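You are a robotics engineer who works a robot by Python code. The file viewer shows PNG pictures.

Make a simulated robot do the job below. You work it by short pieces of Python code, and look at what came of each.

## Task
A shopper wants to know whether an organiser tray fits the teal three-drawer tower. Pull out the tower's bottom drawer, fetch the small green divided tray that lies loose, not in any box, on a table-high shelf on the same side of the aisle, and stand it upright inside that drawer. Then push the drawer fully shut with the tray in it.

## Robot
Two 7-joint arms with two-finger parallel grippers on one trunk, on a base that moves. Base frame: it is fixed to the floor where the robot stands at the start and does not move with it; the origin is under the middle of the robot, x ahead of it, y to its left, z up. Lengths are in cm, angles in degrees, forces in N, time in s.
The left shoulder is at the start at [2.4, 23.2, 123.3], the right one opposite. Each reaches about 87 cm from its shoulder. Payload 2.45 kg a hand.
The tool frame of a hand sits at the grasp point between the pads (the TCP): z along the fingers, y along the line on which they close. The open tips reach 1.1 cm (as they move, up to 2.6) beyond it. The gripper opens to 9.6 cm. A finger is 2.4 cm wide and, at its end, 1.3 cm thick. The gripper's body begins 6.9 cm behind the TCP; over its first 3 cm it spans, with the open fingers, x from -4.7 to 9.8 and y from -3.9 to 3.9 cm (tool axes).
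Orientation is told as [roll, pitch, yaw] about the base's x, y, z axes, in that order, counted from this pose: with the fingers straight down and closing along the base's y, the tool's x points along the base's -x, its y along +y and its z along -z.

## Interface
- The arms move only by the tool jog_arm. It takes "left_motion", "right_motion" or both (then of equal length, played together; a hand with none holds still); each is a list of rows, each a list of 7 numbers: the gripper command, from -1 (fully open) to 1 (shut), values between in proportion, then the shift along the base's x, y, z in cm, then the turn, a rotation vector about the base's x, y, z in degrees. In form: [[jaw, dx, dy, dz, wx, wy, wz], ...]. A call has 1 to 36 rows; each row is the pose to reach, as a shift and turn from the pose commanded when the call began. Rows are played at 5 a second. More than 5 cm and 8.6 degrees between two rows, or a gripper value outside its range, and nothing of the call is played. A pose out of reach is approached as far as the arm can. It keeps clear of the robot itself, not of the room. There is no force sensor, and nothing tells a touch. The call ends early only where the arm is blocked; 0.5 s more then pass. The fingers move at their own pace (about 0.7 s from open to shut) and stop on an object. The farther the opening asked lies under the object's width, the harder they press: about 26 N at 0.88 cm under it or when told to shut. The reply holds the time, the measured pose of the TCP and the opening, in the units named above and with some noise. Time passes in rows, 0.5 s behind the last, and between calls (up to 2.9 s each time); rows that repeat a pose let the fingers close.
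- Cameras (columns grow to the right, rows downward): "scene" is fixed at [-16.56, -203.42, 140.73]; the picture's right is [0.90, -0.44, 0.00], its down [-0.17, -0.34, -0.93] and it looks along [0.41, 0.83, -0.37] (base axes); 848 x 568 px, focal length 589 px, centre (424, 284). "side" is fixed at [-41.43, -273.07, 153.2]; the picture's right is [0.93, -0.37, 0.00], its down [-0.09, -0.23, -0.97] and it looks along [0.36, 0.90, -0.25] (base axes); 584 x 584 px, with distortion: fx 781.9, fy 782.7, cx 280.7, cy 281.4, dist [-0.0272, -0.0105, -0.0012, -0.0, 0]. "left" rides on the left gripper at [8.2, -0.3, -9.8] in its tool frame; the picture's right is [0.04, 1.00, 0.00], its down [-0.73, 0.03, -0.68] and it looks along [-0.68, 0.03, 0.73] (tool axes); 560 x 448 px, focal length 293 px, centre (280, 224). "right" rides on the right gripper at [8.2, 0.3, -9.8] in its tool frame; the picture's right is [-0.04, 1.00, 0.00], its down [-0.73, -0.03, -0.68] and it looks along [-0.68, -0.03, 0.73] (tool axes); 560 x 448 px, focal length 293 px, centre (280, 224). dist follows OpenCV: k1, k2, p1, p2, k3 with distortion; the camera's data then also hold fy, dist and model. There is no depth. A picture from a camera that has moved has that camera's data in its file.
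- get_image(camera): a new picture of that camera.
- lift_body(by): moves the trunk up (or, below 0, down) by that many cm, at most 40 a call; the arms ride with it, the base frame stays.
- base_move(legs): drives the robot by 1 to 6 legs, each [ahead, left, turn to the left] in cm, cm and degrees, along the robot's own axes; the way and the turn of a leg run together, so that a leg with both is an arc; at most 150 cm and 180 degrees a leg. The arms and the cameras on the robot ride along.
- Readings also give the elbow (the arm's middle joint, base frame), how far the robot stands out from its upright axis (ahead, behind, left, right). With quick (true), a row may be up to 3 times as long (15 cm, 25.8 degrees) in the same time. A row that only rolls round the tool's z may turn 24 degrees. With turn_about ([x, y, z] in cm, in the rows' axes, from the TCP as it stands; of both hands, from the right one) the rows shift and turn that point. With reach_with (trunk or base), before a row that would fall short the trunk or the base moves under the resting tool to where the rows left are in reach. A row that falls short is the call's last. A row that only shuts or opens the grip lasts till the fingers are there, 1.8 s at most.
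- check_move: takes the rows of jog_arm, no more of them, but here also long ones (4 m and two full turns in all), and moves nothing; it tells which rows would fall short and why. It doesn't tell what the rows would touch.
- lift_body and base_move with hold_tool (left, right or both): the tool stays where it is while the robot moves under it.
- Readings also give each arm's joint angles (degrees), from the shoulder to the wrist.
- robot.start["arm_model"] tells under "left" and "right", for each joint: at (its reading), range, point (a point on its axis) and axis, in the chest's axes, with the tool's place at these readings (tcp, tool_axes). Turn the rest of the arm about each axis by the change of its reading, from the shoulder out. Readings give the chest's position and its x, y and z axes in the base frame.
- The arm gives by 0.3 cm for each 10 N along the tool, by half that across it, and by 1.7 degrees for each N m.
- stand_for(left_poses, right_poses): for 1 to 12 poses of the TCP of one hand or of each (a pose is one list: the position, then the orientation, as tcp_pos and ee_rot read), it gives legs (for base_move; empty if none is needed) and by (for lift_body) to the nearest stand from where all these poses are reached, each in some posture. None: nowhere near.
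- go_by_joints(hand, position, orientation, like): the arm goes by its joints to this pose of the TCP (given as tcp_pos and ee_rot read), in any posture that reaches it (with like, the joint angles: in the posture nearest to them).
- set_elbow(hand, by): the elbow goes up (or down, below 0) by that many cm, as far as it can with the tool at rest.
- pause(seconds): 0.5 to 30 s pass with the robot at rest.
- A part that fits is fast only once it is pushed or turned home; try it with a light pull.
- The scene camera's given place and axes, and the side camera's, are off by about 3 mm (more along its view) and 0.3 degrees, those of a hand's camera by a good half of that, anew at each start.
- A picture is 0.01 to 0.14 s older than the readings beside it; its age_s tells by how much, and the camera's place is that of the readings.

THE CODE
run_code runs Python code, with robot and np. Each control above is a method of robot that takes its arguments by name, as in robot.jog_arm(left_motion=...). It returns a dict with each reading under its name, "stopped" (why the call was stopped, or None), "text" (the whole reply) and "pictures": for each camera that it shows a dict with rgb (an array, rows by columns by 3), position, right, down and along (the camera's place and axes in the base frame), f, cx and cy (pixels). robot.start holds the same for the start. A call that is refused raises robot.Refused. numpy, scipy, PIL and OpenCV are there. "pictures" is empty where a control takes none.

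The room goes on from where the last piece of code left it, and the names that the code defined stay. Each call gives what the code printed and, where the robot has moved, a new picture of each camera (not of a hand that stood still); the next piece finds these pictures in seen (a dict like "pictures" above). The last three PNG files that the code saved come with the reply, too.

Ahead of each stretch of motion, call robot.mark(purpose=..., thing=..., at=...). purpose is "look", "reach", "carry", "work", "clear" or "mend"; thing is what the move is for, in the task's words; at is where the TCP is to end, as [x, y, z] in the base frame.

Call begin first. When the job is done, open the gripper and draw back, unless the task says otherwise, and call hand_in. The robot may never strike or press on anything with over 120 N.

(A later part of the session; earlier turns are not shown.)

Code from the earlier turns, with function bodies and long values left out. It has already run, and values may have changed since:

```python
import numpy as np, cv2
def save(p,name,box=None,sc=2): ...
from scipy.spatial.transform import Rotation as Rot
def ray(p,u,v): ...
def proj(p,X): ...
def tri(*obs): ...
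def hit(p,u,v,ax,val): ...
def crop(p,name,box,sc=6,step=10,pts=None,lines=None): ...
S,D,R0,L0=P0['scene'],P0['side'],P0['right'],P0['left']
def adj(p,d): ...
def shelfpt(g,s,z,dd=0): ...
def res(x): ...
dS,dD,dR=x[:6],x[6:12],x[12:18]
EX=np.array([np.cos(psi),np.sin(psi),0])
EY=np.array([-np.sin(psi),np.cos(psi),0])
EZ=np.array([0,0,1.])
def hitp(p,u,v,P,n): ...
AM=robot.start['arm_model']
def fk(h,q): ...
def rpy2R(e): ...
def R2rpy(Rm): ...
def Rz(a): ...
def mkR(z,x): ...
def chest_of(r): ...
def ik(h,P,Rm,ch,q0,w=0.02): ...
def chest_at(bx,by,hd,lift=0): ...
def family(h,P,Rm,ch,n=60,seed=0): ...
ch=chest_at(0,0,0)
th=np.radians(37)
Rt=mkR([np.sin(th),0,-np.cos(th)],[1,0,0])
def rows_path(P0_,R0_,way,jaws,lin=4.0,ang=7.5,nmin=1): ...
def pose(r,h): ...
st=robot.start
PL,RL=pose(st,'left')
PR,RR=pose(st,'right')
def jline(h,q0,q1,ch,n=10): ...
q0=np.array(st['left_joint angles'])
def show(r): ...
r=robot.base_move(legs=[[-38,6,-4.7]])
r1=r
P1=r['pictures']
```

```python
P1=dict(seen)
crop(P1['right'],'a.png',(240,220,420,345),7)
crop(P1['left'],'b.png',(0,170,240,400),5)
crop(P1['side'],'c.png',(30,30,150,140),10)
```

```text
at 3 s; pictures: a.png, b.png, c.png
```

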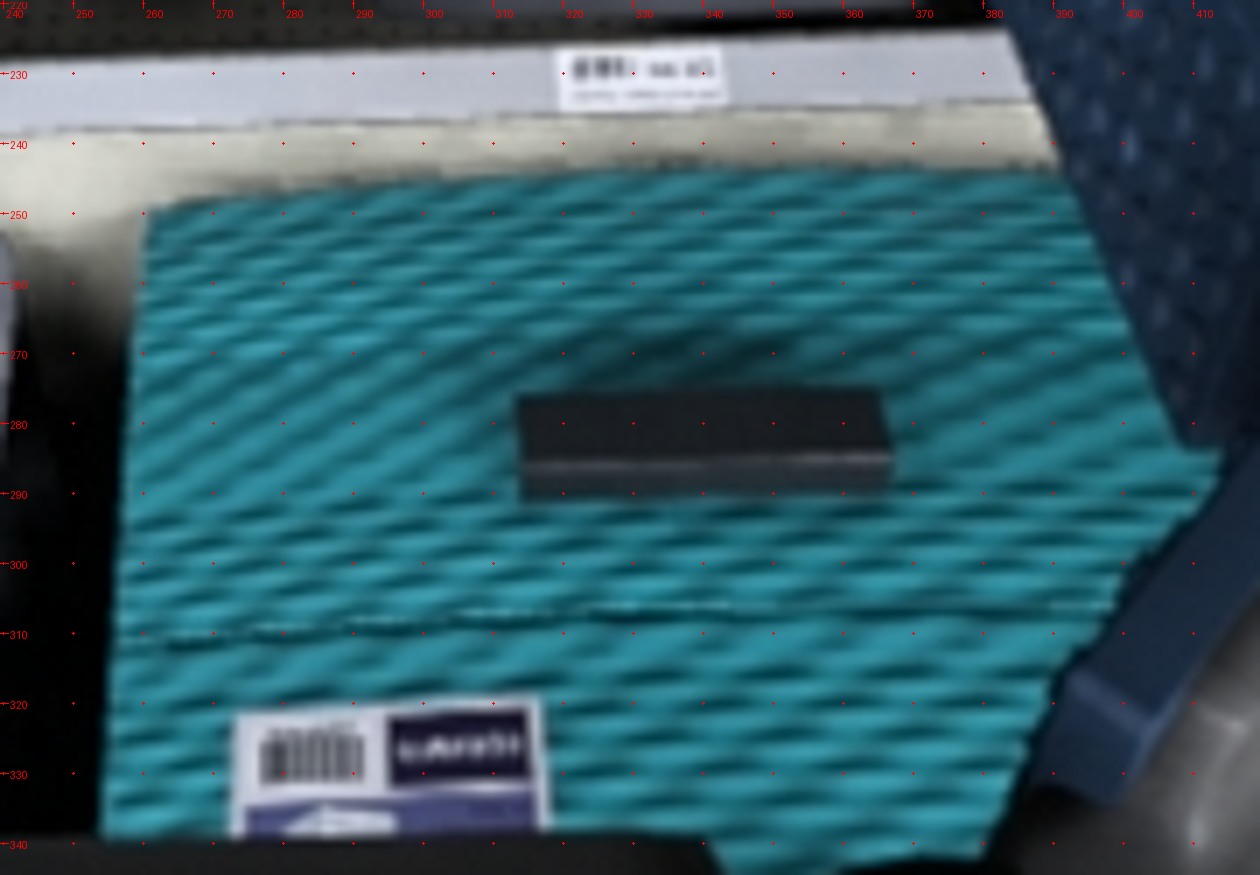

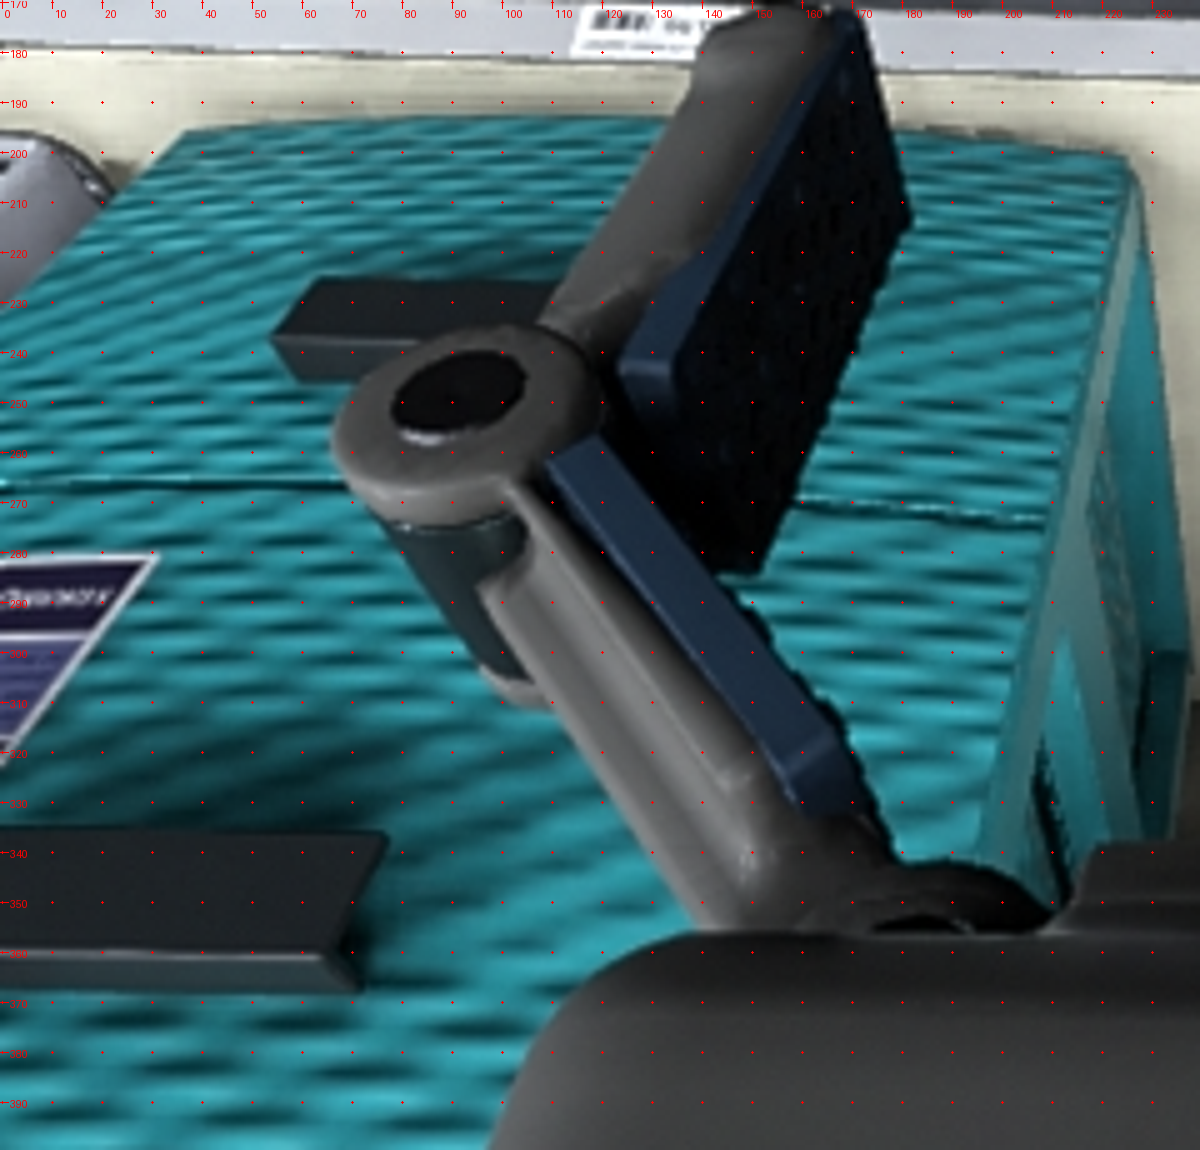

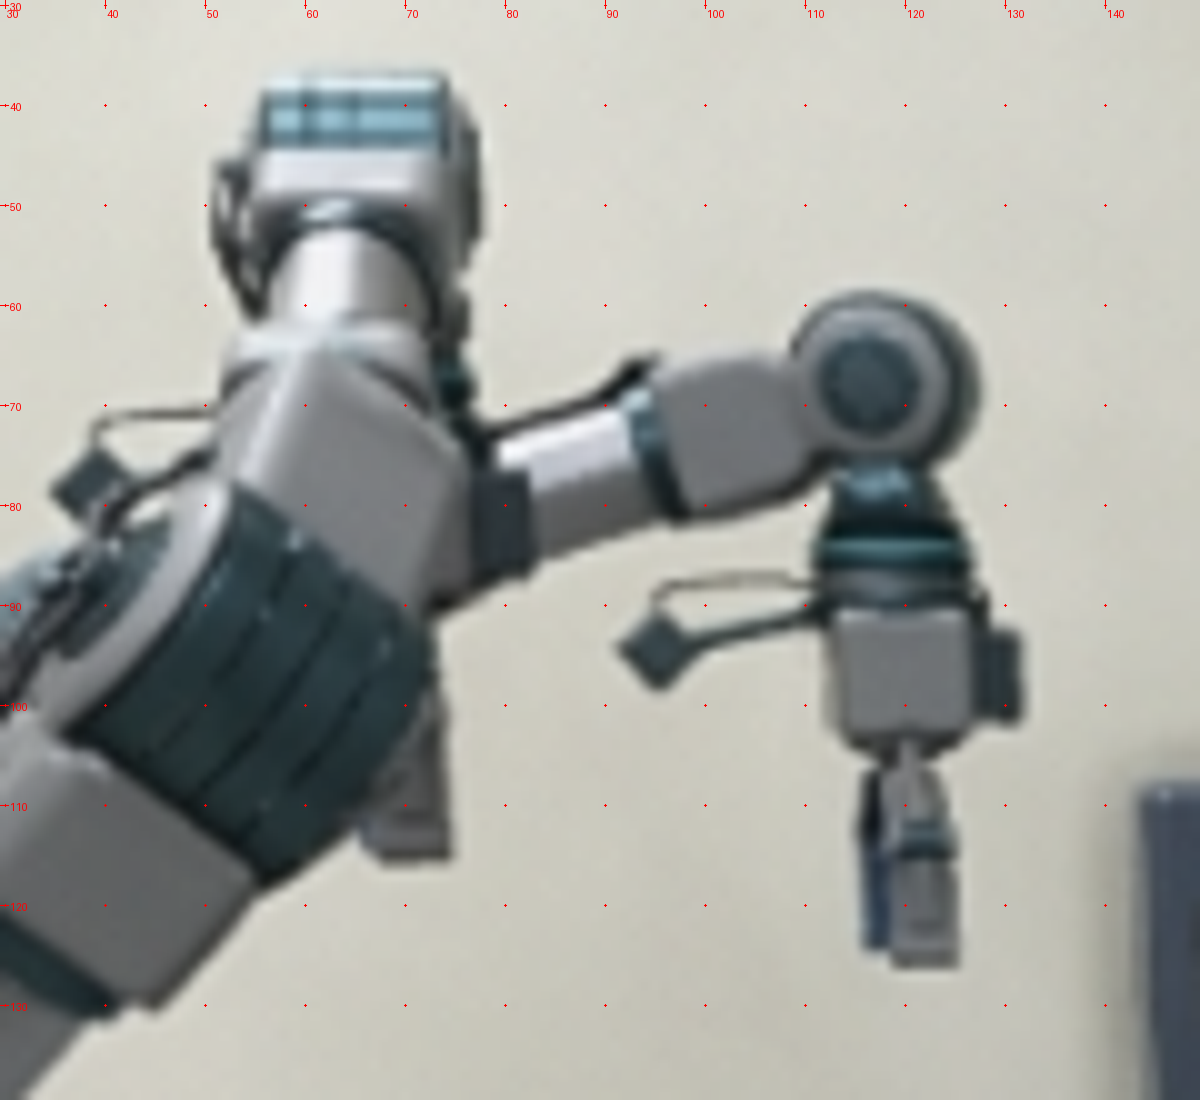

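```python
R1,L1=P1['right'],P1['left']
print('tf-',tri((R0,334,121),(R1,314,285.7),(L1,54,237)))
print('bf-',tri((R0,332,112),(R1,313,276),(L1,63,225.2)))
print('root-',tri((R0,332,134),(R1,314,291.5),(L1,59.5,245.7)))
print('tf+',tri((R0,421,123),(R1,367,284.7)))
print('bf+',tri((R0,414,114),(R1,365,274.7)))
print('h2 tf+',tri((R0,497,214),(L1,63.5,360.5)),'bf+',tri((R0,482,195),(L1,77,336)),'root',tri((R0,487,230),(L1,72,367.5)))
print('twb-',tri((R0,248,101.5),(R1,261,249.5),(L1,37,195.5)))
print('twb+',tri((R0,458,108),(L1,224.5,200.5)))
print('seam+',tri((R0,519,162),(L1,208.5,274)))
print('lab',tri((R0,338.5,158.5),(R1,316.5,318.5),(L1,31.5,280)))
ch1=chest_of(r1);B1=np.array([-37.75,7.43,0])
def w(a,l,z,B=B1): return B+a*EX+l*EY+z*EZ
PL,RL=pose(r1,'left')
H=np.array([40.4,7.3,111.9])
for nm,sg in(('camL',1),('camR',-1)):
  Rh=mkR(EX,sg*EY)
  for mid,zd in [((45,35,122),(0.8,-0.3,-0.5)),((42,38,120),(0.7,-0.3,-0.6)),((48,42,118),(0.8,-0.4,-0.4))]:
    Rm=Rot.from_rotvec(0.5*Rot.from_matrix(Rh@RL.T).as_rotvec()).as_matrix()@RL
    rw=rows_path(PL,RL,[(w(*mid),Rm),(H-14*EX,Rh),(H-1*EX,Rh),(H-36*EX,Rh)],[-1]*4,lin=4.9,ang=8.5)
    print(nm,mid,len(rw),robot.check_move(left_motion=rw[:36])['text'])
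```

```text
tf- (array([ 39.94,   1.34, 113.04]), [[-0.2, -0.4], [0.0, 0.4], [0.4, -0.1]])
bf- (array([ 39.79,   1.38, 110.41]), [[-0.4, -0.2], [0.2, 0.2], [0.2, -0.1]])
root- (array([ 41.8 ,   1.23, 113.21]), [[0.1, 0.0], [-0.0, 0.0], [0.0, 0.0]])
tf+ (array([ 40.65,  13.16, 113.23]), [[-0.6, -0.2], [0.4, 0.2]])
bf+ (array([ 40.56,  13.2 , 110.49]), [[0.1, 0.0], [-0.1, -0.0]])
h2 tf+ (array([ 40.64,  13.24, 132.3 ]), [[0.1, 0.2], [0.0, -0.1]]) bf+ (array([ 40.63,  13.31, 129.48]), [[-0.1, -0.2], [0.1, 0.2]]) root (array([ 42.58,  13.19, 132.31]), [[-0.0, 0.0], [0.0, 0.0]])
twb- (array([ 42.05, -11.81,  98.66]), [[-0.1, -0.4], [-0.1, 0.2], [0.4, 0.1]])
twb+ (array([44.63, 25.96, 98.9 ]), [[-0.2, -0.5], [0.2, 0.4]])
seam+ (array([ 44.8 ,  26.01, 117.36]), [[-0.0, -0.0], [0.0, 0.0]])
lab (array([ 41.63,   1.14, 120.14]), [[0.3, -0.1], [-0.2, 0.4], [0.3, -0.4]])
camL (45, 35, 122) 27 left hand would fall short: row 14, 15, 16, 17, 18, 19, 20, 21, 22, 23, 24, 25, 26, 27 (row 14: joint 1, 2 at its end (1 is at the shoulder); short by 3.0 cm and 5.0 degrees; another posture of the arm reaches the last pose; with reach_with the robot looks for a place from which the rows are in reach)
camL (42, 38, 120) 28 left hand would fall short: row 15, 16, 17, 18, 19, 20, 21, 22, 23, 24, 25, 26, 27, 28 (row 15: joint 1, 2 at its end (1 is at the shoulder); short by 3.4 cm and 5.0 degrees; another posture of the arm reaches the last pose; with reach_with the robot looks for a place from which the rows are in reach)
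camL (48, 42, 118) 28 left hand would fall short: row 15, 16, 17, 18, 19, 20, 21, 22, 23, 24, 25, 26, 27, 28 (row 15: joint 1, 2 at its end (1 is at the shoulder); short by 3.0 cm and 4.0 degrees; another posture of the arm reaches the last pose; with reach_with the robot looks for a place from which the rows are in reach)
camR (45, 35, 122) 27 left hand would fall short: row 13, 14, 15, 16, 17, 18, 19, 20, 21, 22, 23, 24, 25, 26, 27 (row 13: joint 1, 7 at its end (1 is at the shoulder); short by 2.0 cm and 4.0 degrees; another posture of the arm reaches the last pose; with reach_with the robot looks for a place from which the rows are in reach)
camR (42, 38, 120) 28 left hand would fall short: row 14, 15, 16, 17, 18, 19, 20, 21, 22, 23, 24, 25, 26, 27, 28 (row 14: joint 1, 7 at its end (1 is at the shoulder); short by 3.8 cm and 6.0 degrees; another posture of the arm reaches the last pose; with reach_with the robot looks for a place from which the rows are in reach)
camR (48, 42, 118) 28 left hand would fall short: row 14, 15, 16, 17, 18, 19, 20, 21, 22, 23, 24, 25, 26, 27, 28 (row 14: joint 1, 7 at its end (1 is at the shoulder); short by 4.0 cm and 6.0 degrees; another posture of the arm reaches the last pose; with reach_with the robot looks for a place from which the rows are in reach)
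at 3 s; pictures: scene, side
```

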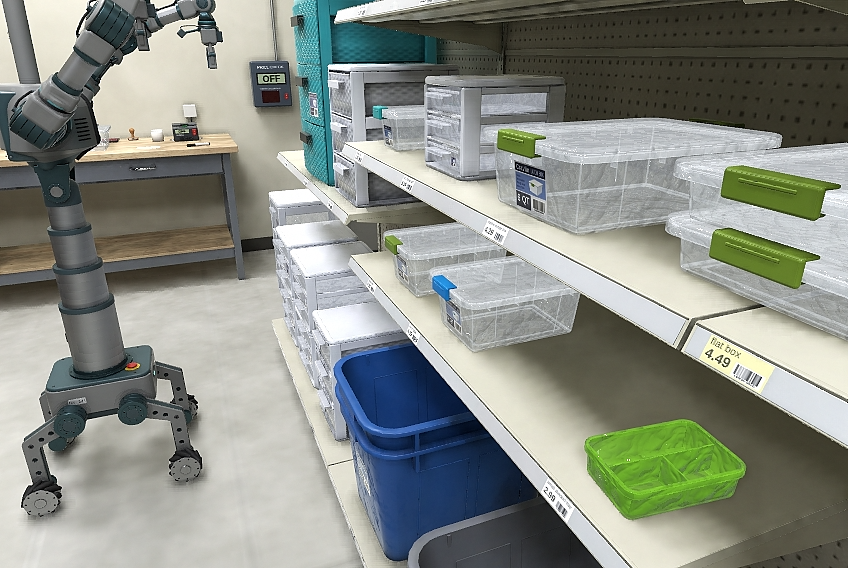

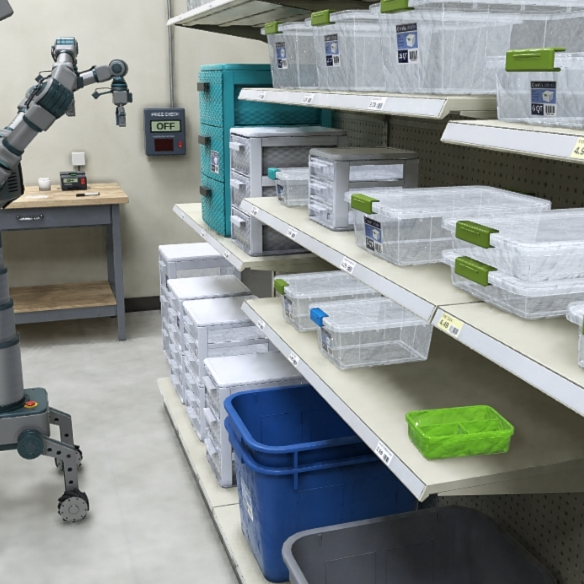

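```python
psi=np.radians(-4.2);EX=np.array([np.cos(psi),np.sin(psi),0]);EY=np.array([-np.sin(psi),np.cos(psi),0])
H=np.array([40.25,7.27,111.8])   # middle of the handle's front face
Rh=mkR(EX,EY)
Ppre=H-18*EX
q,e,pts=ik('left',Ppre,Rh,ch1,np.array([45,25,-55,110,-27,-67,-25.]))
print(q.round(0),e,pts[3],R2rpy(Rh),np.abs(rpy2R(R2rpy(Rh))-Rh).max())
robot.mark(purpose='reach',thing="the teal tower's bottom drawer handle",at=list(map(float,H-0.8*EX)))
try:
    r=robot.go_by_joints(hand='left',position=list(map(float,Ppre)),orientation=list(map(float,R2rpy(Rh))),like=list(map(float,q)))
    show(r);r2=r
except robot.Refused as ex: print('refused',ex)
```

```text
[ 45.  20. -57. 111. -30. -72. -25.] 9.568840283178985e-05 [ -8.78664071  38.00551899 100.64416124] [ 90.    0.  -94.2] 4.163336342344337e-16
clock: 8.9
left_tcp_pos: [22.29, 8.49, 111.8]
left_ee_rot: [89.8, 0.0, -94.4]
left_opening: 9.59
left_joint angles: [83.4, 27.6, -100.7, 112.3, -12.4, -86.7, 10.4]
left_elbow: [-1.11, 41.31, 118.52]
right_tcp_pos: [-7.46, -0.68, 142.15]
right_ee_rot: [0.1, 0.1, -4.5]
right_opening: 9.62
right_joint angles: [137.1, 21.5, -77.5, 88.4, -43.4, 115.2, -97.0]
right_elbow: [-15.68, -27.31, 147.57]
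trunk travel left (down, up): [-40.0, 16.7]
robot x, y, heading: [-37.75, 7.43, -4.7]
stands out: [60.9, 29.6, 43.1, 40.2]
chest position: [-37.01, 7.41, 123.27]
chest axes: [[0.9965, -0.08, -0.0223], [0.08, 0.9968, -0.0002], [0.0222, -0.0016, 0.9998]]
at 9 s; pictures: scene, left, side
```

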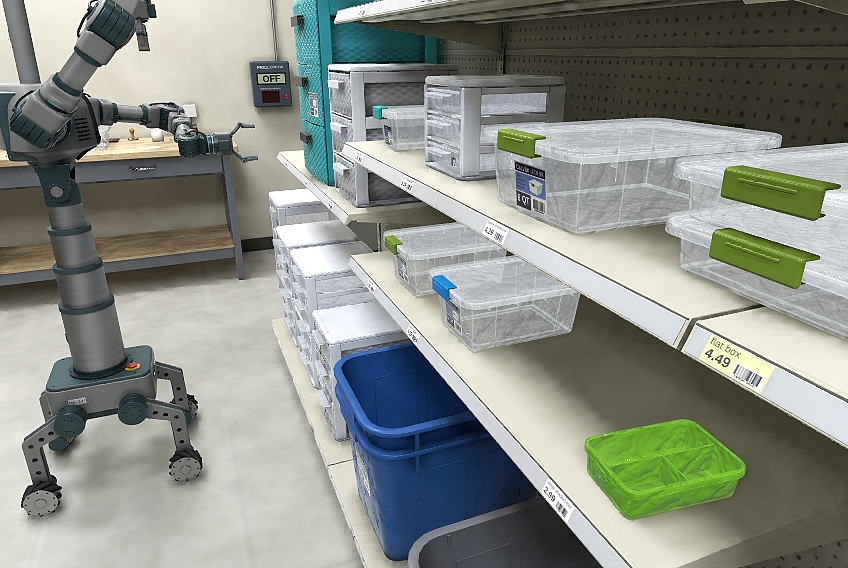

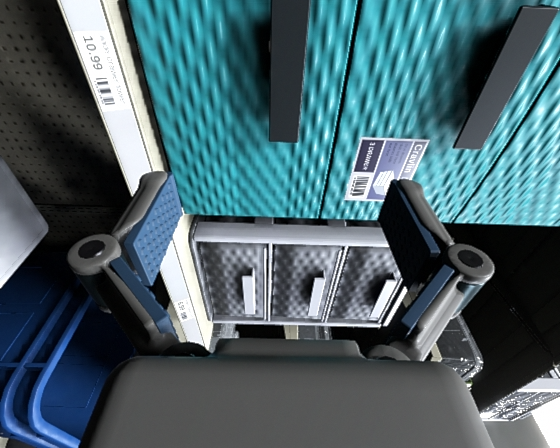

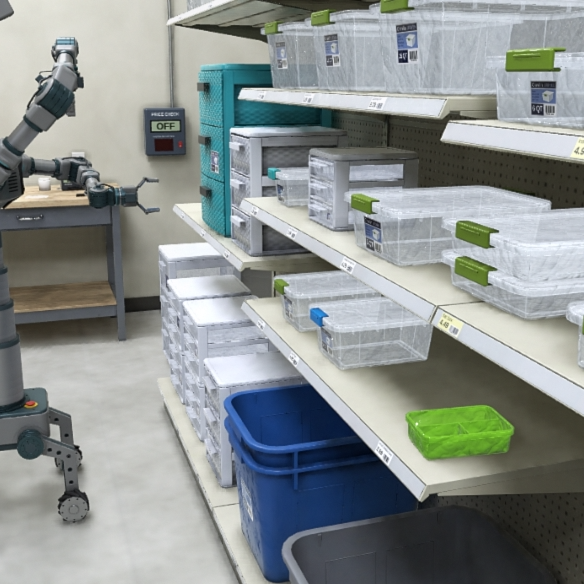

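```python
L2=seen['left']
box=lambda c:[c+a*EY+b*EZ for a,b in[(-5.95,-1.37),(-5.95,1.37),(5.95,1.37),(5.95,-1.37),(-5.95,-1.37)]]
crop(L2,'a.png',(230,0,370,160),6,lines=[box(H)])
PL,RL=pose(r2,'left')
rw=rows_path(PL,RL,[(H-0.8*EX,Rh),(H-31*EX,Rh),(H-38*EX+8*EY-3*EZ,Rh)],[-1]*3,lin=4.9,ang=8.5)
print(robot.check_move(left_motion=rw)['text'])
```

```text
left hand would fall short: row 14 (row 14: joint 4 at its end (1 is at the shoulder); short by 3.8 cm and 0.0 degrees; the last pose is in reach with the trunk moved by 5.0 cm; with reach_with the robot looks for a place from which the rows are in reach)
at 9 s; pictures: scene, side, a.png
```

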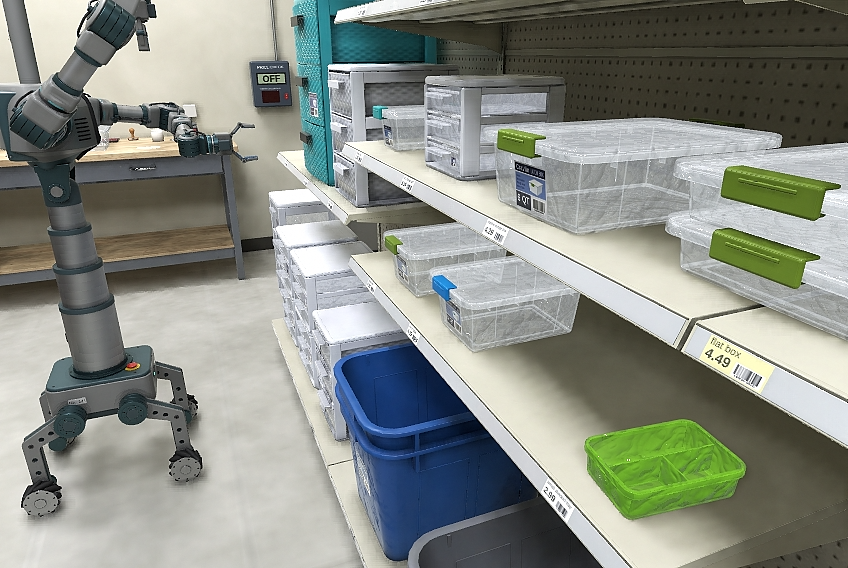

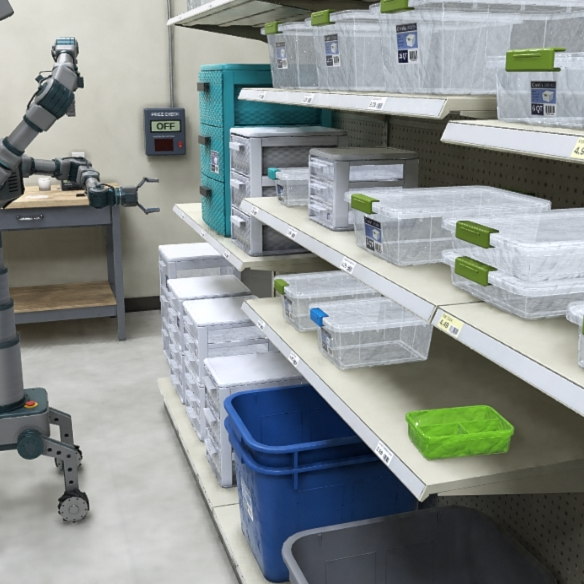

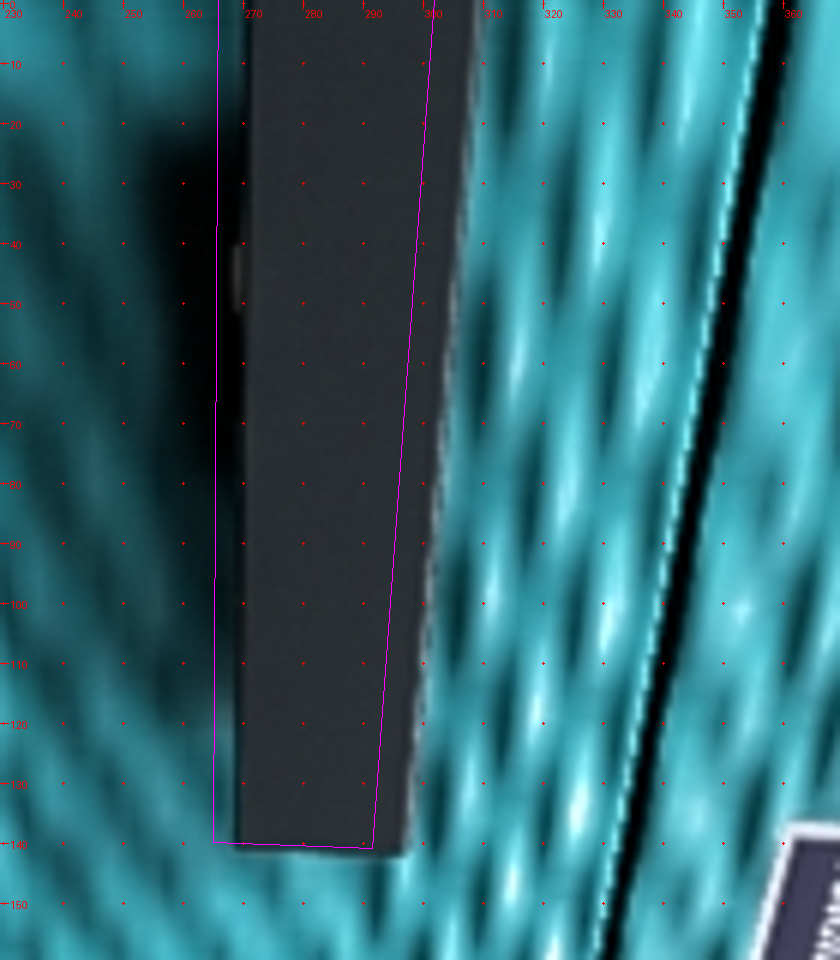

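```python
H=np.array([40.25,7.27,112.15])
def smooth(n):
    t=np.arange(1,n+1)/n;return t*t*(3-2*t)
def row(j,P,Rm,P0_,R0_): return [float(j)]+list(map(float,np.array(P)-P0_))+list(map(float,np.degrees(Rot.from_matrix(Rm@R0_.T).as_rotvec())))
def jaw(op): return 1-2*op/9.6
CL=(Ppre.copy(),Rh.copy())
Pg=H-0.95*EX
rw=[row(jaw(9.6-(9.6-5.6)*min(1,s*1.5)),CL[0]+(Pg-CL[0])*s,Rh,*CL) for s in smooth(8)]
r=robot.jog_arm(left_motion=rw);CL=(Pg.copy(),Rh);show(r);r3=r
p=r['pictures'].get('left') or robot.get_image(camera='left')['pictures']['left']
crop(p,'a.png',(160,60,420,330),4,20,lines=[box(H),box(H+1.95*EX)])
```

```text
clock: 10.9
left_tcp_pos: [39.33, 7.28, 112.15]
left_ee_rot: [90.0, -0.2, -94.1]
left_opening: 5.54
left_joint angles: [84.5, 16.0, -98.2, 71.4, -10.6, -57.5, 14.0]
left_elbow: [0.43, 34.68, 118.98]
right_tcp_pos: [-7.47, -0.72, 142.15]
right_ee_rot: [0.1, 0.0, -4.5]
right_opening: 9.62
right_joint angles: [137.3, 21.5, -77.4, 88.4, -43.4, 115.2, -97.0]
right_elbow: [-15.74, -27.44, 147.7]
left joints allow a turn about the tool's z of: [220.0, -240.0]
trunk travel left (down, up): [-40.0, 16.7]
robot x, y, heading: [-37.75, 7.43, -4.7]
stands out: [79.2, 29.6, 37.1, 40.3]
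chest position: [-36.98, 7.49, 123.23]
chest axes: [[0.9965, -0.08, -0.0229], [0.08, 0.9968, 0.0002], [0.0228, -0.002, 0.9997]]
at 11 s; pictures: scene, left, side, a.png
```

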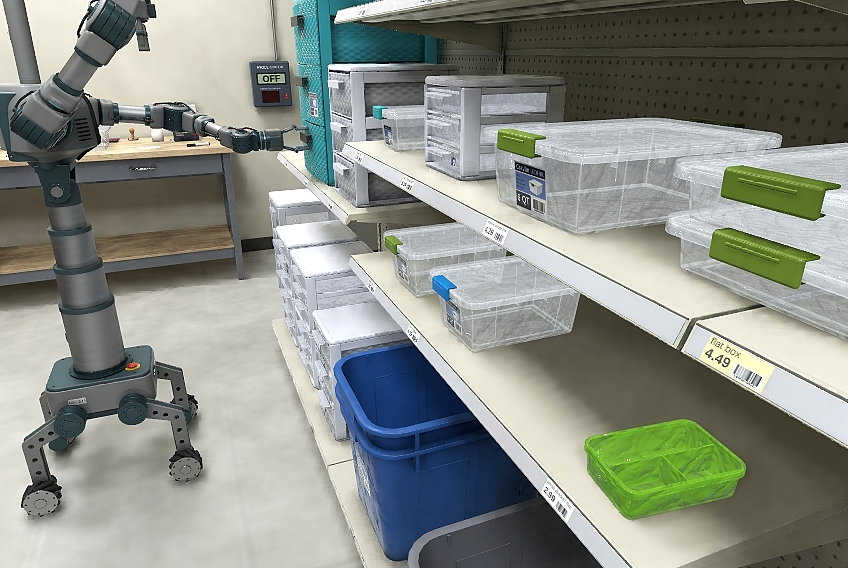

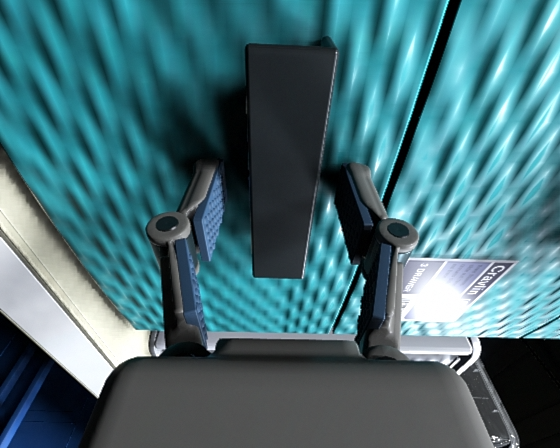

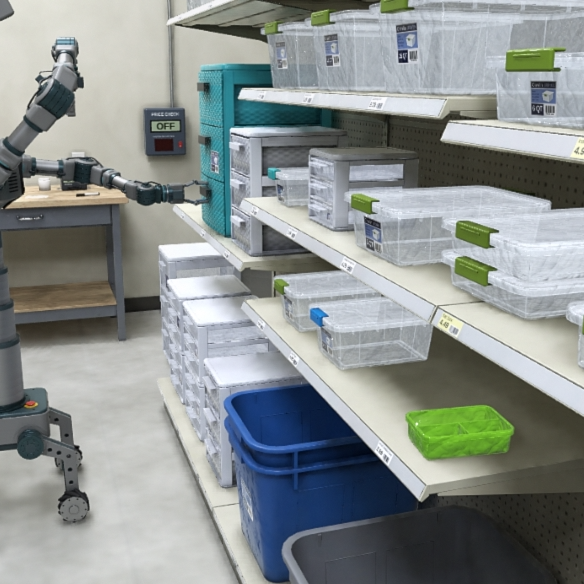

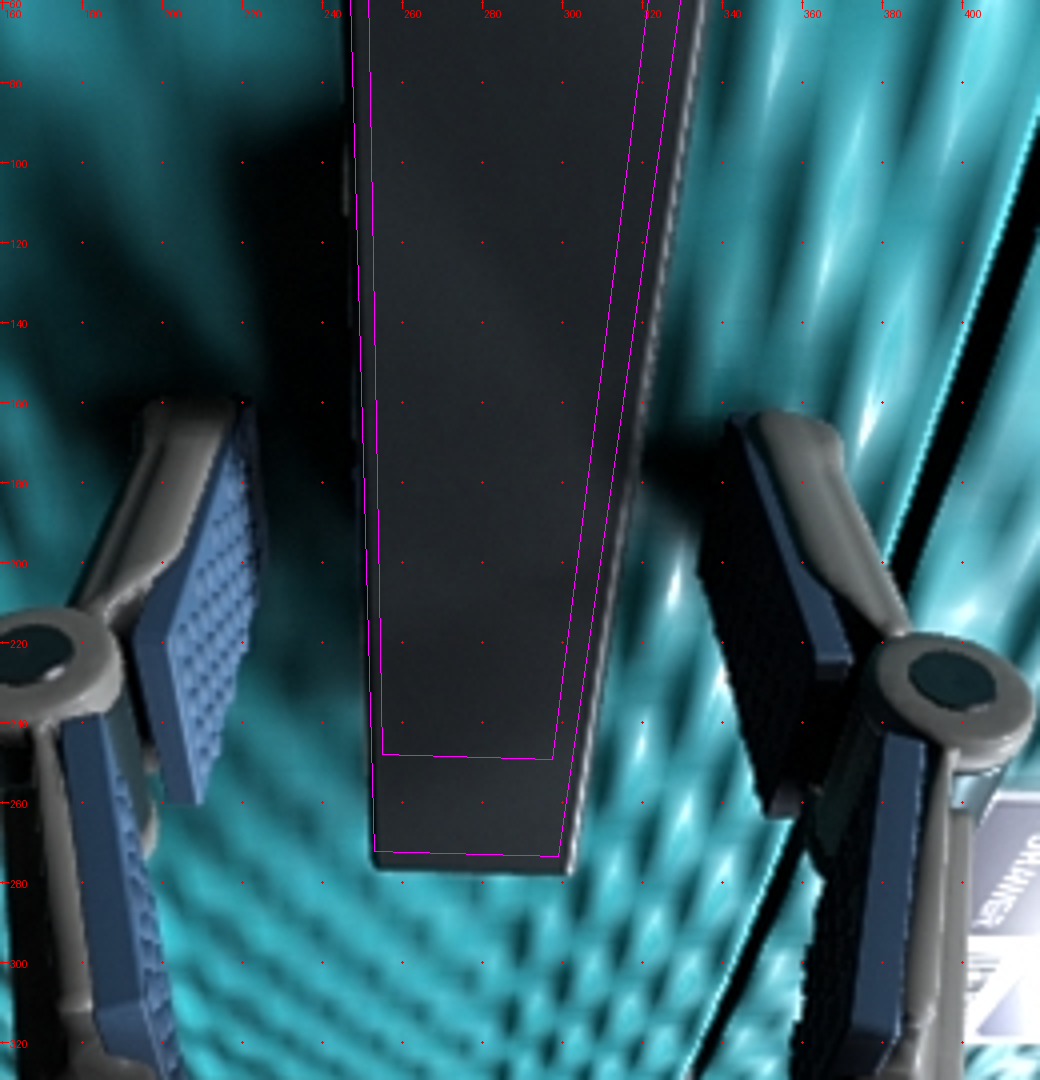

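```python
robot.mark(purpose='work',thing="the teal tower's bottom drawer",at=list(map(float,Pg-23*EX)))
Pg2=Pg+0.1*EZ
r=robot.jog_arm(left_motion=[row(1,Pg2,Rh,*CL)]*3);CL=(Pg2.copy(),Rh)
print(r['left_opening'],r['left_tcp_pos'],r['stopped'])
if 2.2<r['left_opening']<3.4:
    rw=[row(1,Pg2-23*s*EX,Rh,*CL) for s in smooth(13)]
    r=robot.jog_arm(left_motion=rw);CL=(Pg2-23*EX,Rh);show(r);r4=r
    R4=robot.get_image(camera='right')['pictures']['right']
    save(R4,'a.png',None,2)
```

```text
3.06 [39.18, 7.29, 112.31] None
clock: 15.1
left_tcp_pos: [16.39, 9.0, 112.18]
left_ee_rot: [90.4, -0.1, -93.9]
left_opening: 3.02
left_joint angles: [81.1, 28.4, -100.6, 122.9, -15.5, -97.1, 7.9]
left_elbow: [-1.69, 41.6, 117.39]
right_tcp_pos: [-7.4, -0.81, 142.18]
right_ee_rot: [0.1, 0.1, -4.5]
right_opening: 9.62
right_joint angles: [137.1, 21.6, -77.5, 88.7, -43.4, 115.0, -97.0]
right_elbow: [-16.03, -27.27, 147.72]
left joints allow a turn about the tool's z of: [230.0, -250.0]
trunk travel left (down, up): [-40.0, 16.7]
robot x, y, heading: [-37.75, 7.43, -4.7]
stands out: [56.6, 29.6, 43.5, 40.3]
chest position: [-36.79, 7.47, 123.44]
chest axes: [[0.9965, -0.08, -0.0225], [0.08, 0.9968, 0.0002], [0.0224, -0.002, 0.9997]]
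at 15 s; pictures: scene, left, side, a.png
```

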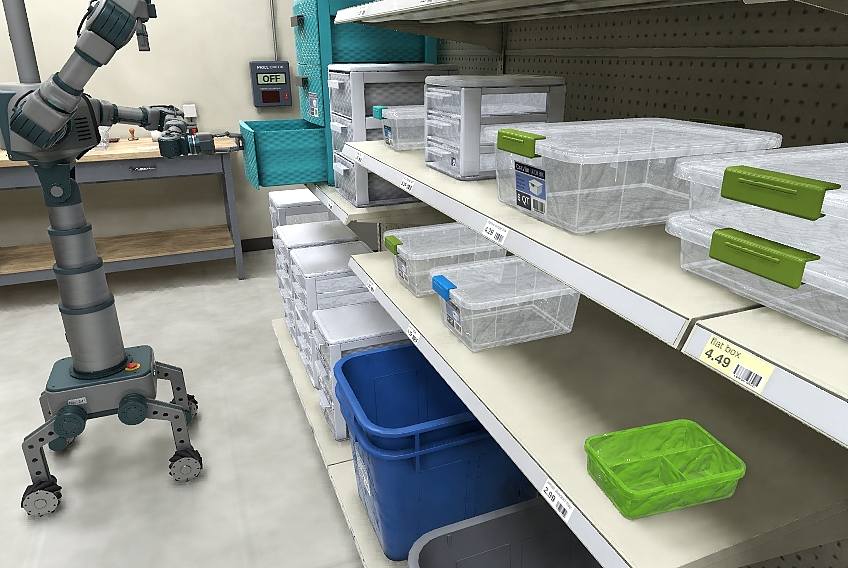

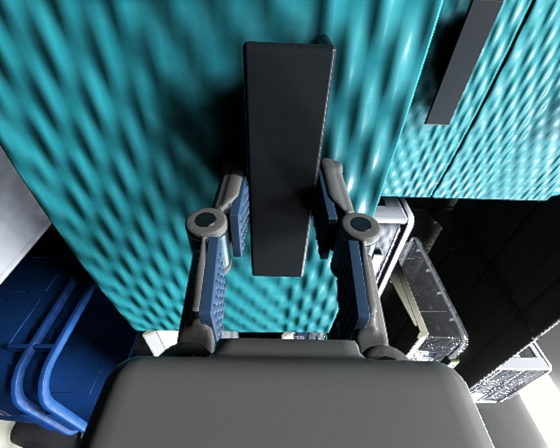

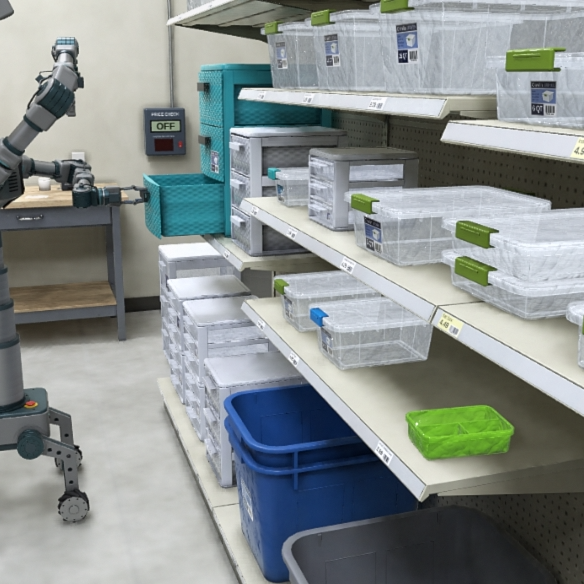

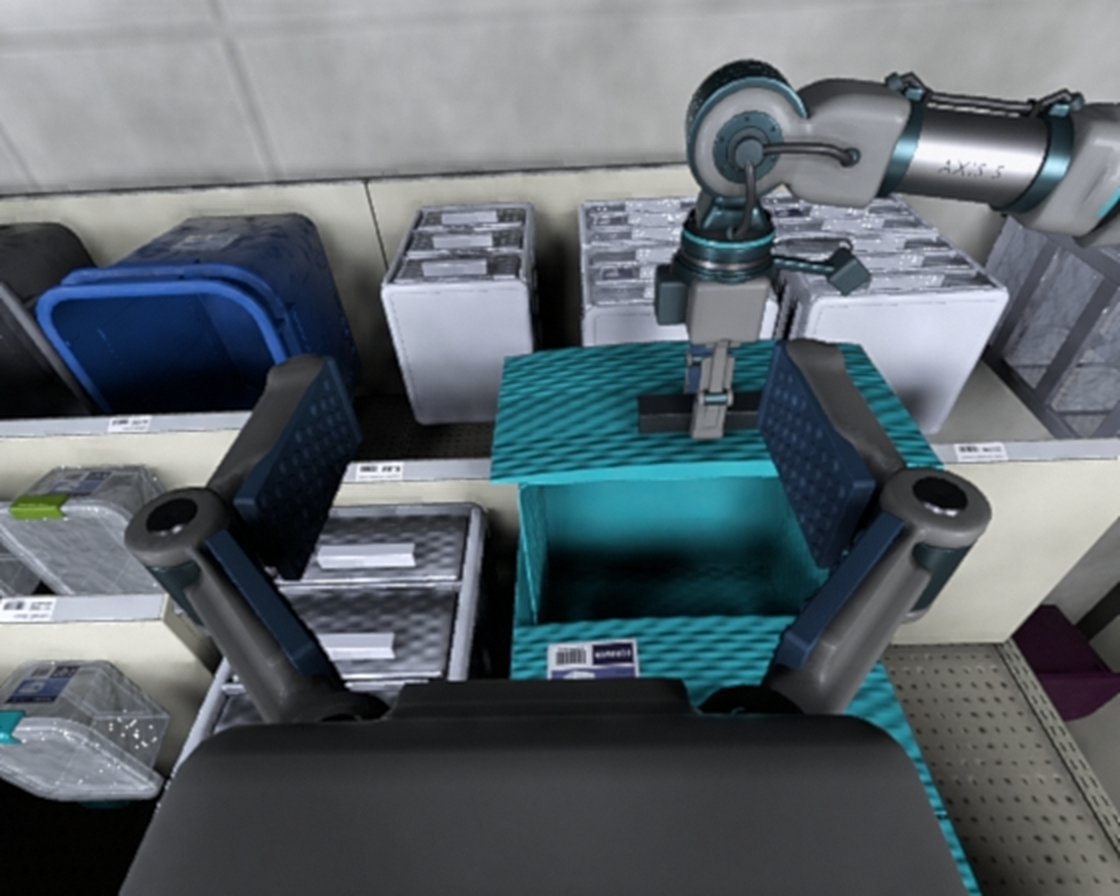

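```python
S4,D4=adj(seen['scene'],dS),adj(seen['side'],dD)
crop(S4,'a.png',(225,105,345,205),9)
crop(D4,'b.png',(135,160,245,255),10)
crop(R4,'c.png',(235,165,480,345),5)
```

```text
at 15 s; pictures: a.png, b.png, c.png
```

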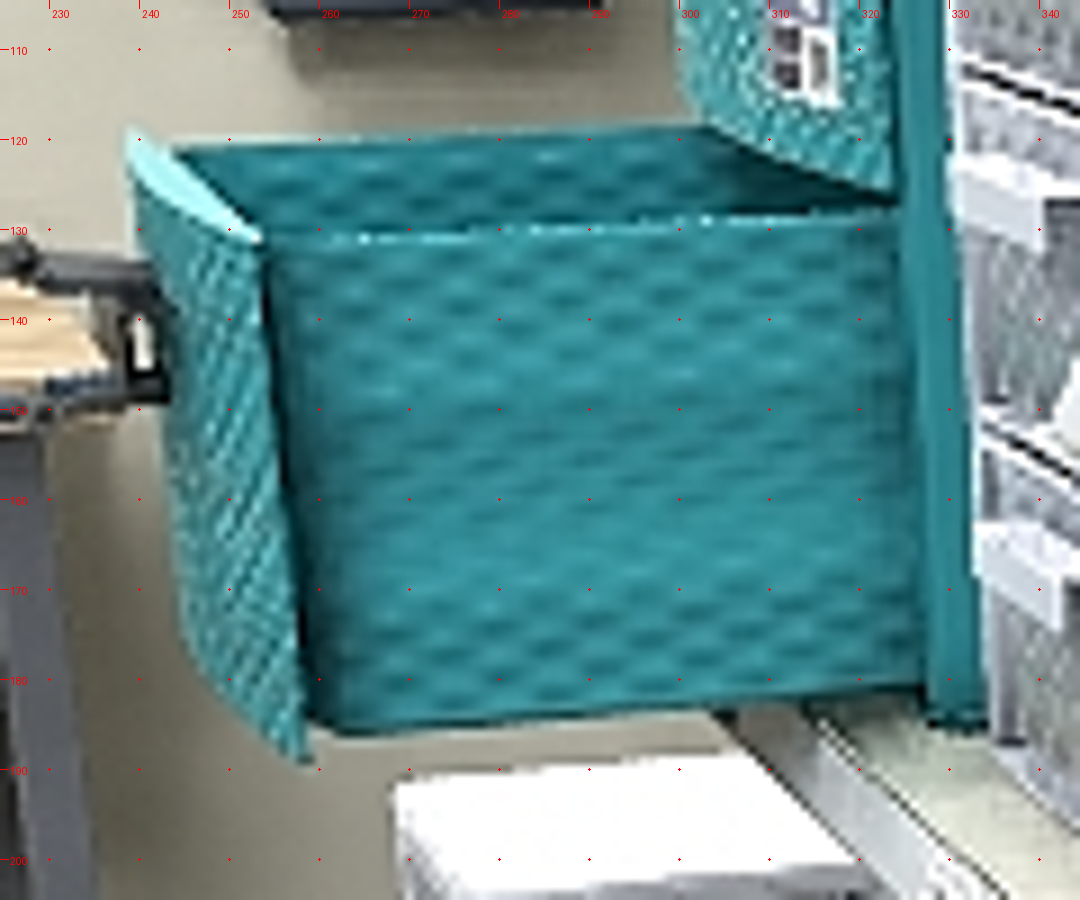

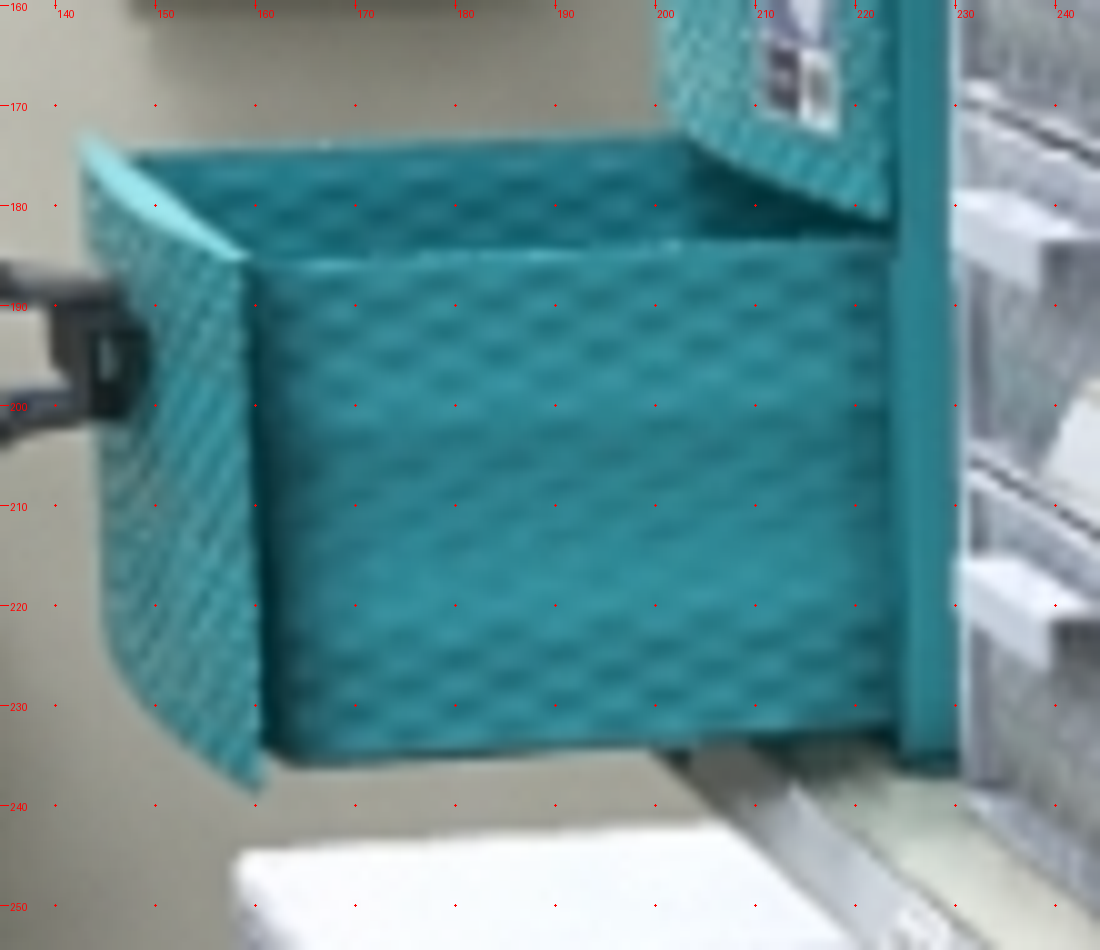

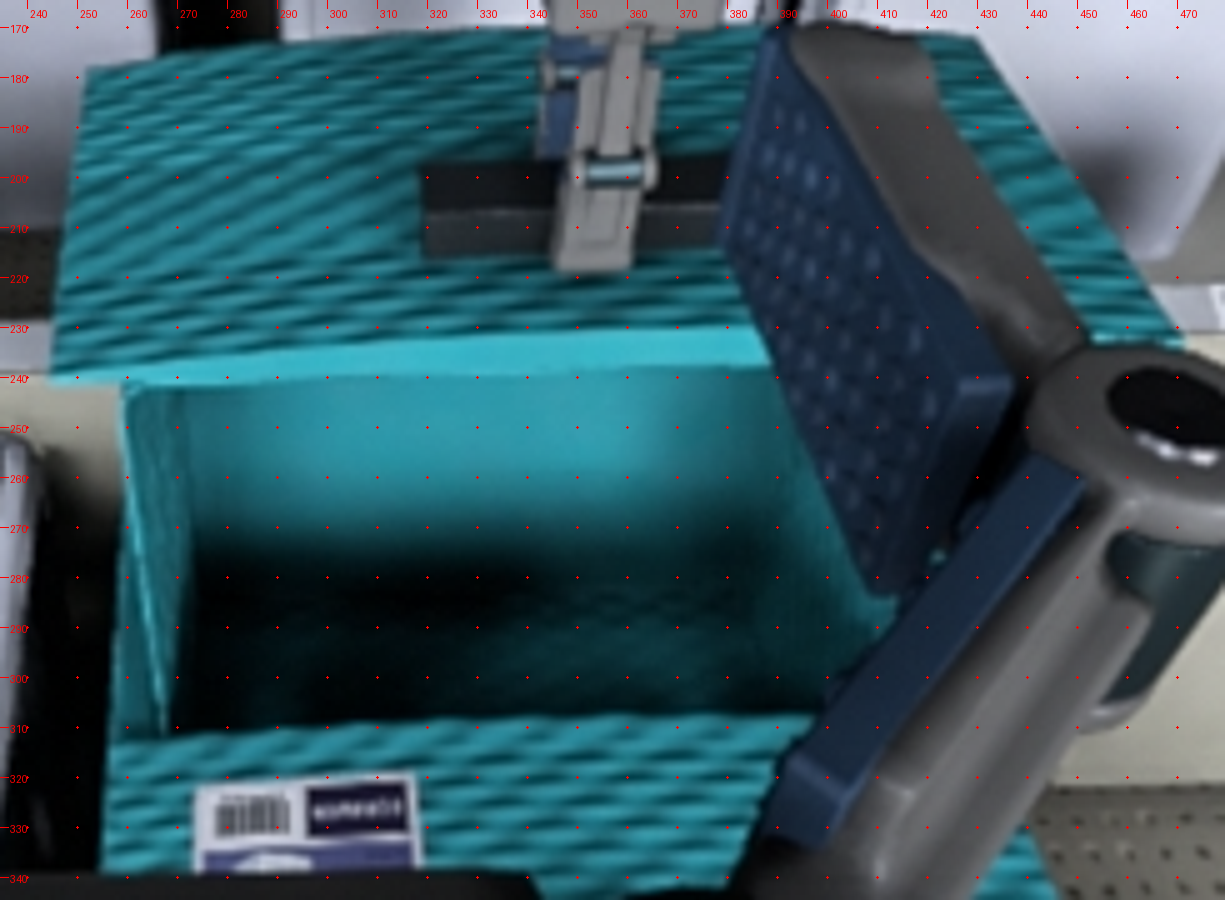

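```python
psi=np.radians(-4.1);EX=np.array([np.cos(psi),np.sin(psi),0]);EY=np.array([-np.sin(psi),np.cos(psi),0])
T0=np.array([42.2,7.13,0])
tw=lambda P:np.round([(P-T0)@EX,(P-T0)@EY,P[2]],2)
def TW(d,l,z): return T0+d*EX+l*EY+z*EZ
a=tri((S4,253.5,131),(D4,159,185.3),(R4,244.5,241));print('plate top right',tw(a[0]),a[1])
a=tri((S4,239,119),(D4,143,173),(R4,471,233));print('plate top left',tw(a[0]),a[1])
a=tri((S4,258,189),(D4,160.5,238.5),(R4,252,178));print('plate bottom right',tw(a[0]),a[1])
print('plate top front/back mid',tw(hit(R4,355,230.5,2,117.3)),tw(hit(R4,355,238.8,2,117.3)))
print('side wall top',[tw(hit(R4,u,v,2,116.3)) for u,v in[(259,243),(263,280),(267.5,311)]])
for l in(-16.5,):
    print('wall top',tw(hitp(S4,265,131,TW(0,l,0),EY)),tw(hitp(S4,320,128.2,TW(0,l,0),EY)),tw(hitp(D4,168,185.7,TW(0,l,0),EY)),tw(hitp(D4,220,183.4,TW(0,l,0),EY)))
    print('wall bottom',tw(hitp(S4,265,186,TW(0,l+.7,0),EY)),tw(hitp(S4,320,181,TW(0,l+.7,0),EY)),tw(hitp(D4,168,236,TW(0,l+.7,0),EY)),tw(hitp(D4,220,232,TW(0,l+.7,0),EY)))
print('far wall top',tw(hitp(S4,260,120.3,TW(0,16.5,0),EY)),tw(hitp(D4,170,174,TW(0,16.5,0),EY)))
print('floor edges',[tw(hit(R4,u,v,2,99.2)) for u,v in[(272,244),(273,275),(385,285),(320,283)]])
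print('middle drawer lower edge',tw(hit(R4,340,307.5,2,117.5)))
```

```text
plate top right [-20.98 -18.88 117.19] [[-0.5, 0.1], [0.1, 0.3], [0.0, 1.0]]
plate top left [-21.12  19.09 117.17] [[0.0, 0.1], [-0.2, 0.1], [-0.0, 0.8]]
plate bottom right [-21.44 -18.84  98.77] [[0.0, 0.3], [-0.5, 0.1], [0.0, 1.0]]
plate top front/back mid [-22.94  -0.36 117.3 ] [-20.98  -0.12 117.3 ]
side wall top [array([-19.7 , -16.57, 116.3 ]), array([ -8.92, -16.81, 116.3 ]), array([  2.79, -16.81, 116.3 ])]
wall top [-17.   -16.5  116.74] [  0.81 -16.5  116.67] [-17.53 -16.5  116.7 ] [  0.95 -16.5  116.71]
wall bottom [-18.76 -15.8   99.01] [ -0.31 -15.8   99.09] [-18.08 -15.8   98.9 ] [  0.73 -15.8   99.16]
far wall top [-13.98  16.5  116.68] [-10.97  16.5  116.72]
floor edges [array([ -1.3 , -15.86,  99.2 ]), array([ 11.84, -16.46,  99.2 ]), array([18.38, 17.16, 99.2 ]), array([16.42, -2.57, 99.2 ])]
middle drawer lower edge [ 1.100e-01 -7.700e-01  1.175e+02]
at 15 s; pictures: none, as the robot has not moved
```

```python
Pn=CL[0]-3.5*EX
robot.mark(purpose='work',thing="the teal tower's bottom drawer",at=list(map(float,Pn)))
r=robot.jog_arm(left_motion=[row(1,CL[0]+(Pn-CL[0])*s,Rh,*CL) for s in smooth(4)]);CL=(Pn,Rh);show(r);r5=r
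R5=robot.get_image(camera='right')['pictures']['right']
S5=robot.get_image(camera='scene')['pictures']['scene']
def shift(a,b,box):
    g=lambda p:cv2.cvtColor(p['rgb'],cv2.COLOR_RGB2GRAY)[box[1]:box[3],box[0]:box[2]].astype(np.float32)
    return cv2.phaseCorrelate(g(a),g(b))
print('tower shift in scene',shift(S,S5,(304,50,330,118)),'drawer',shift(S4,S5,(225,110,290,195)))
save(R5,'a.png',None,2)
```

```text
clock: 16.1
left_tcp_pos: [13.03, 9.18, 112.25]
left_ee_rot: [90.5, -0.1, -94.0]
left_opening: 3.02
left_joint angles: [81.5, 27.9, -101.8, 129.0, -16.0, -103.6, 7.2]
left_elbow: [-1.36, 41.46, 117.03]
right_tcp_pos: [-7.5, -0.61, 142.12]
right_ee_rot: [0.1, 0.1, -4.5]
right_opening: 9.62
right_joint angles: [137.5, 21.3, -77.4, 87.7, -43.3, 115.6, -97.2]
right_elbow: [-15.82, -27.28, 147.26]
left joints allow a turn about the tool's z of: [240.0, -250.0]
trunk travel left (down, up): [-40.0, 16.7]
robot x, y, heading: [-37.75, 7.43, -4.7]
stands out: [53.1, 29.6, 43.3, 40.1]
chest position: [-36.92, 7.54, 122.88]
chest axes: [[0.9965, -0.08, -0.0238], [0.08, 0.9968, -0.0002], [0.0237, -0.0017, 0.9997]]
tower shift in scene ((0.45459201762731993, -0.05715032984528534), 0.987622810366713) drawer ((-0.11751907430967634, 0.04346291498219301), 0.48673790089878033)
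at 16 s; pictures: scene, left, side, a.png
```

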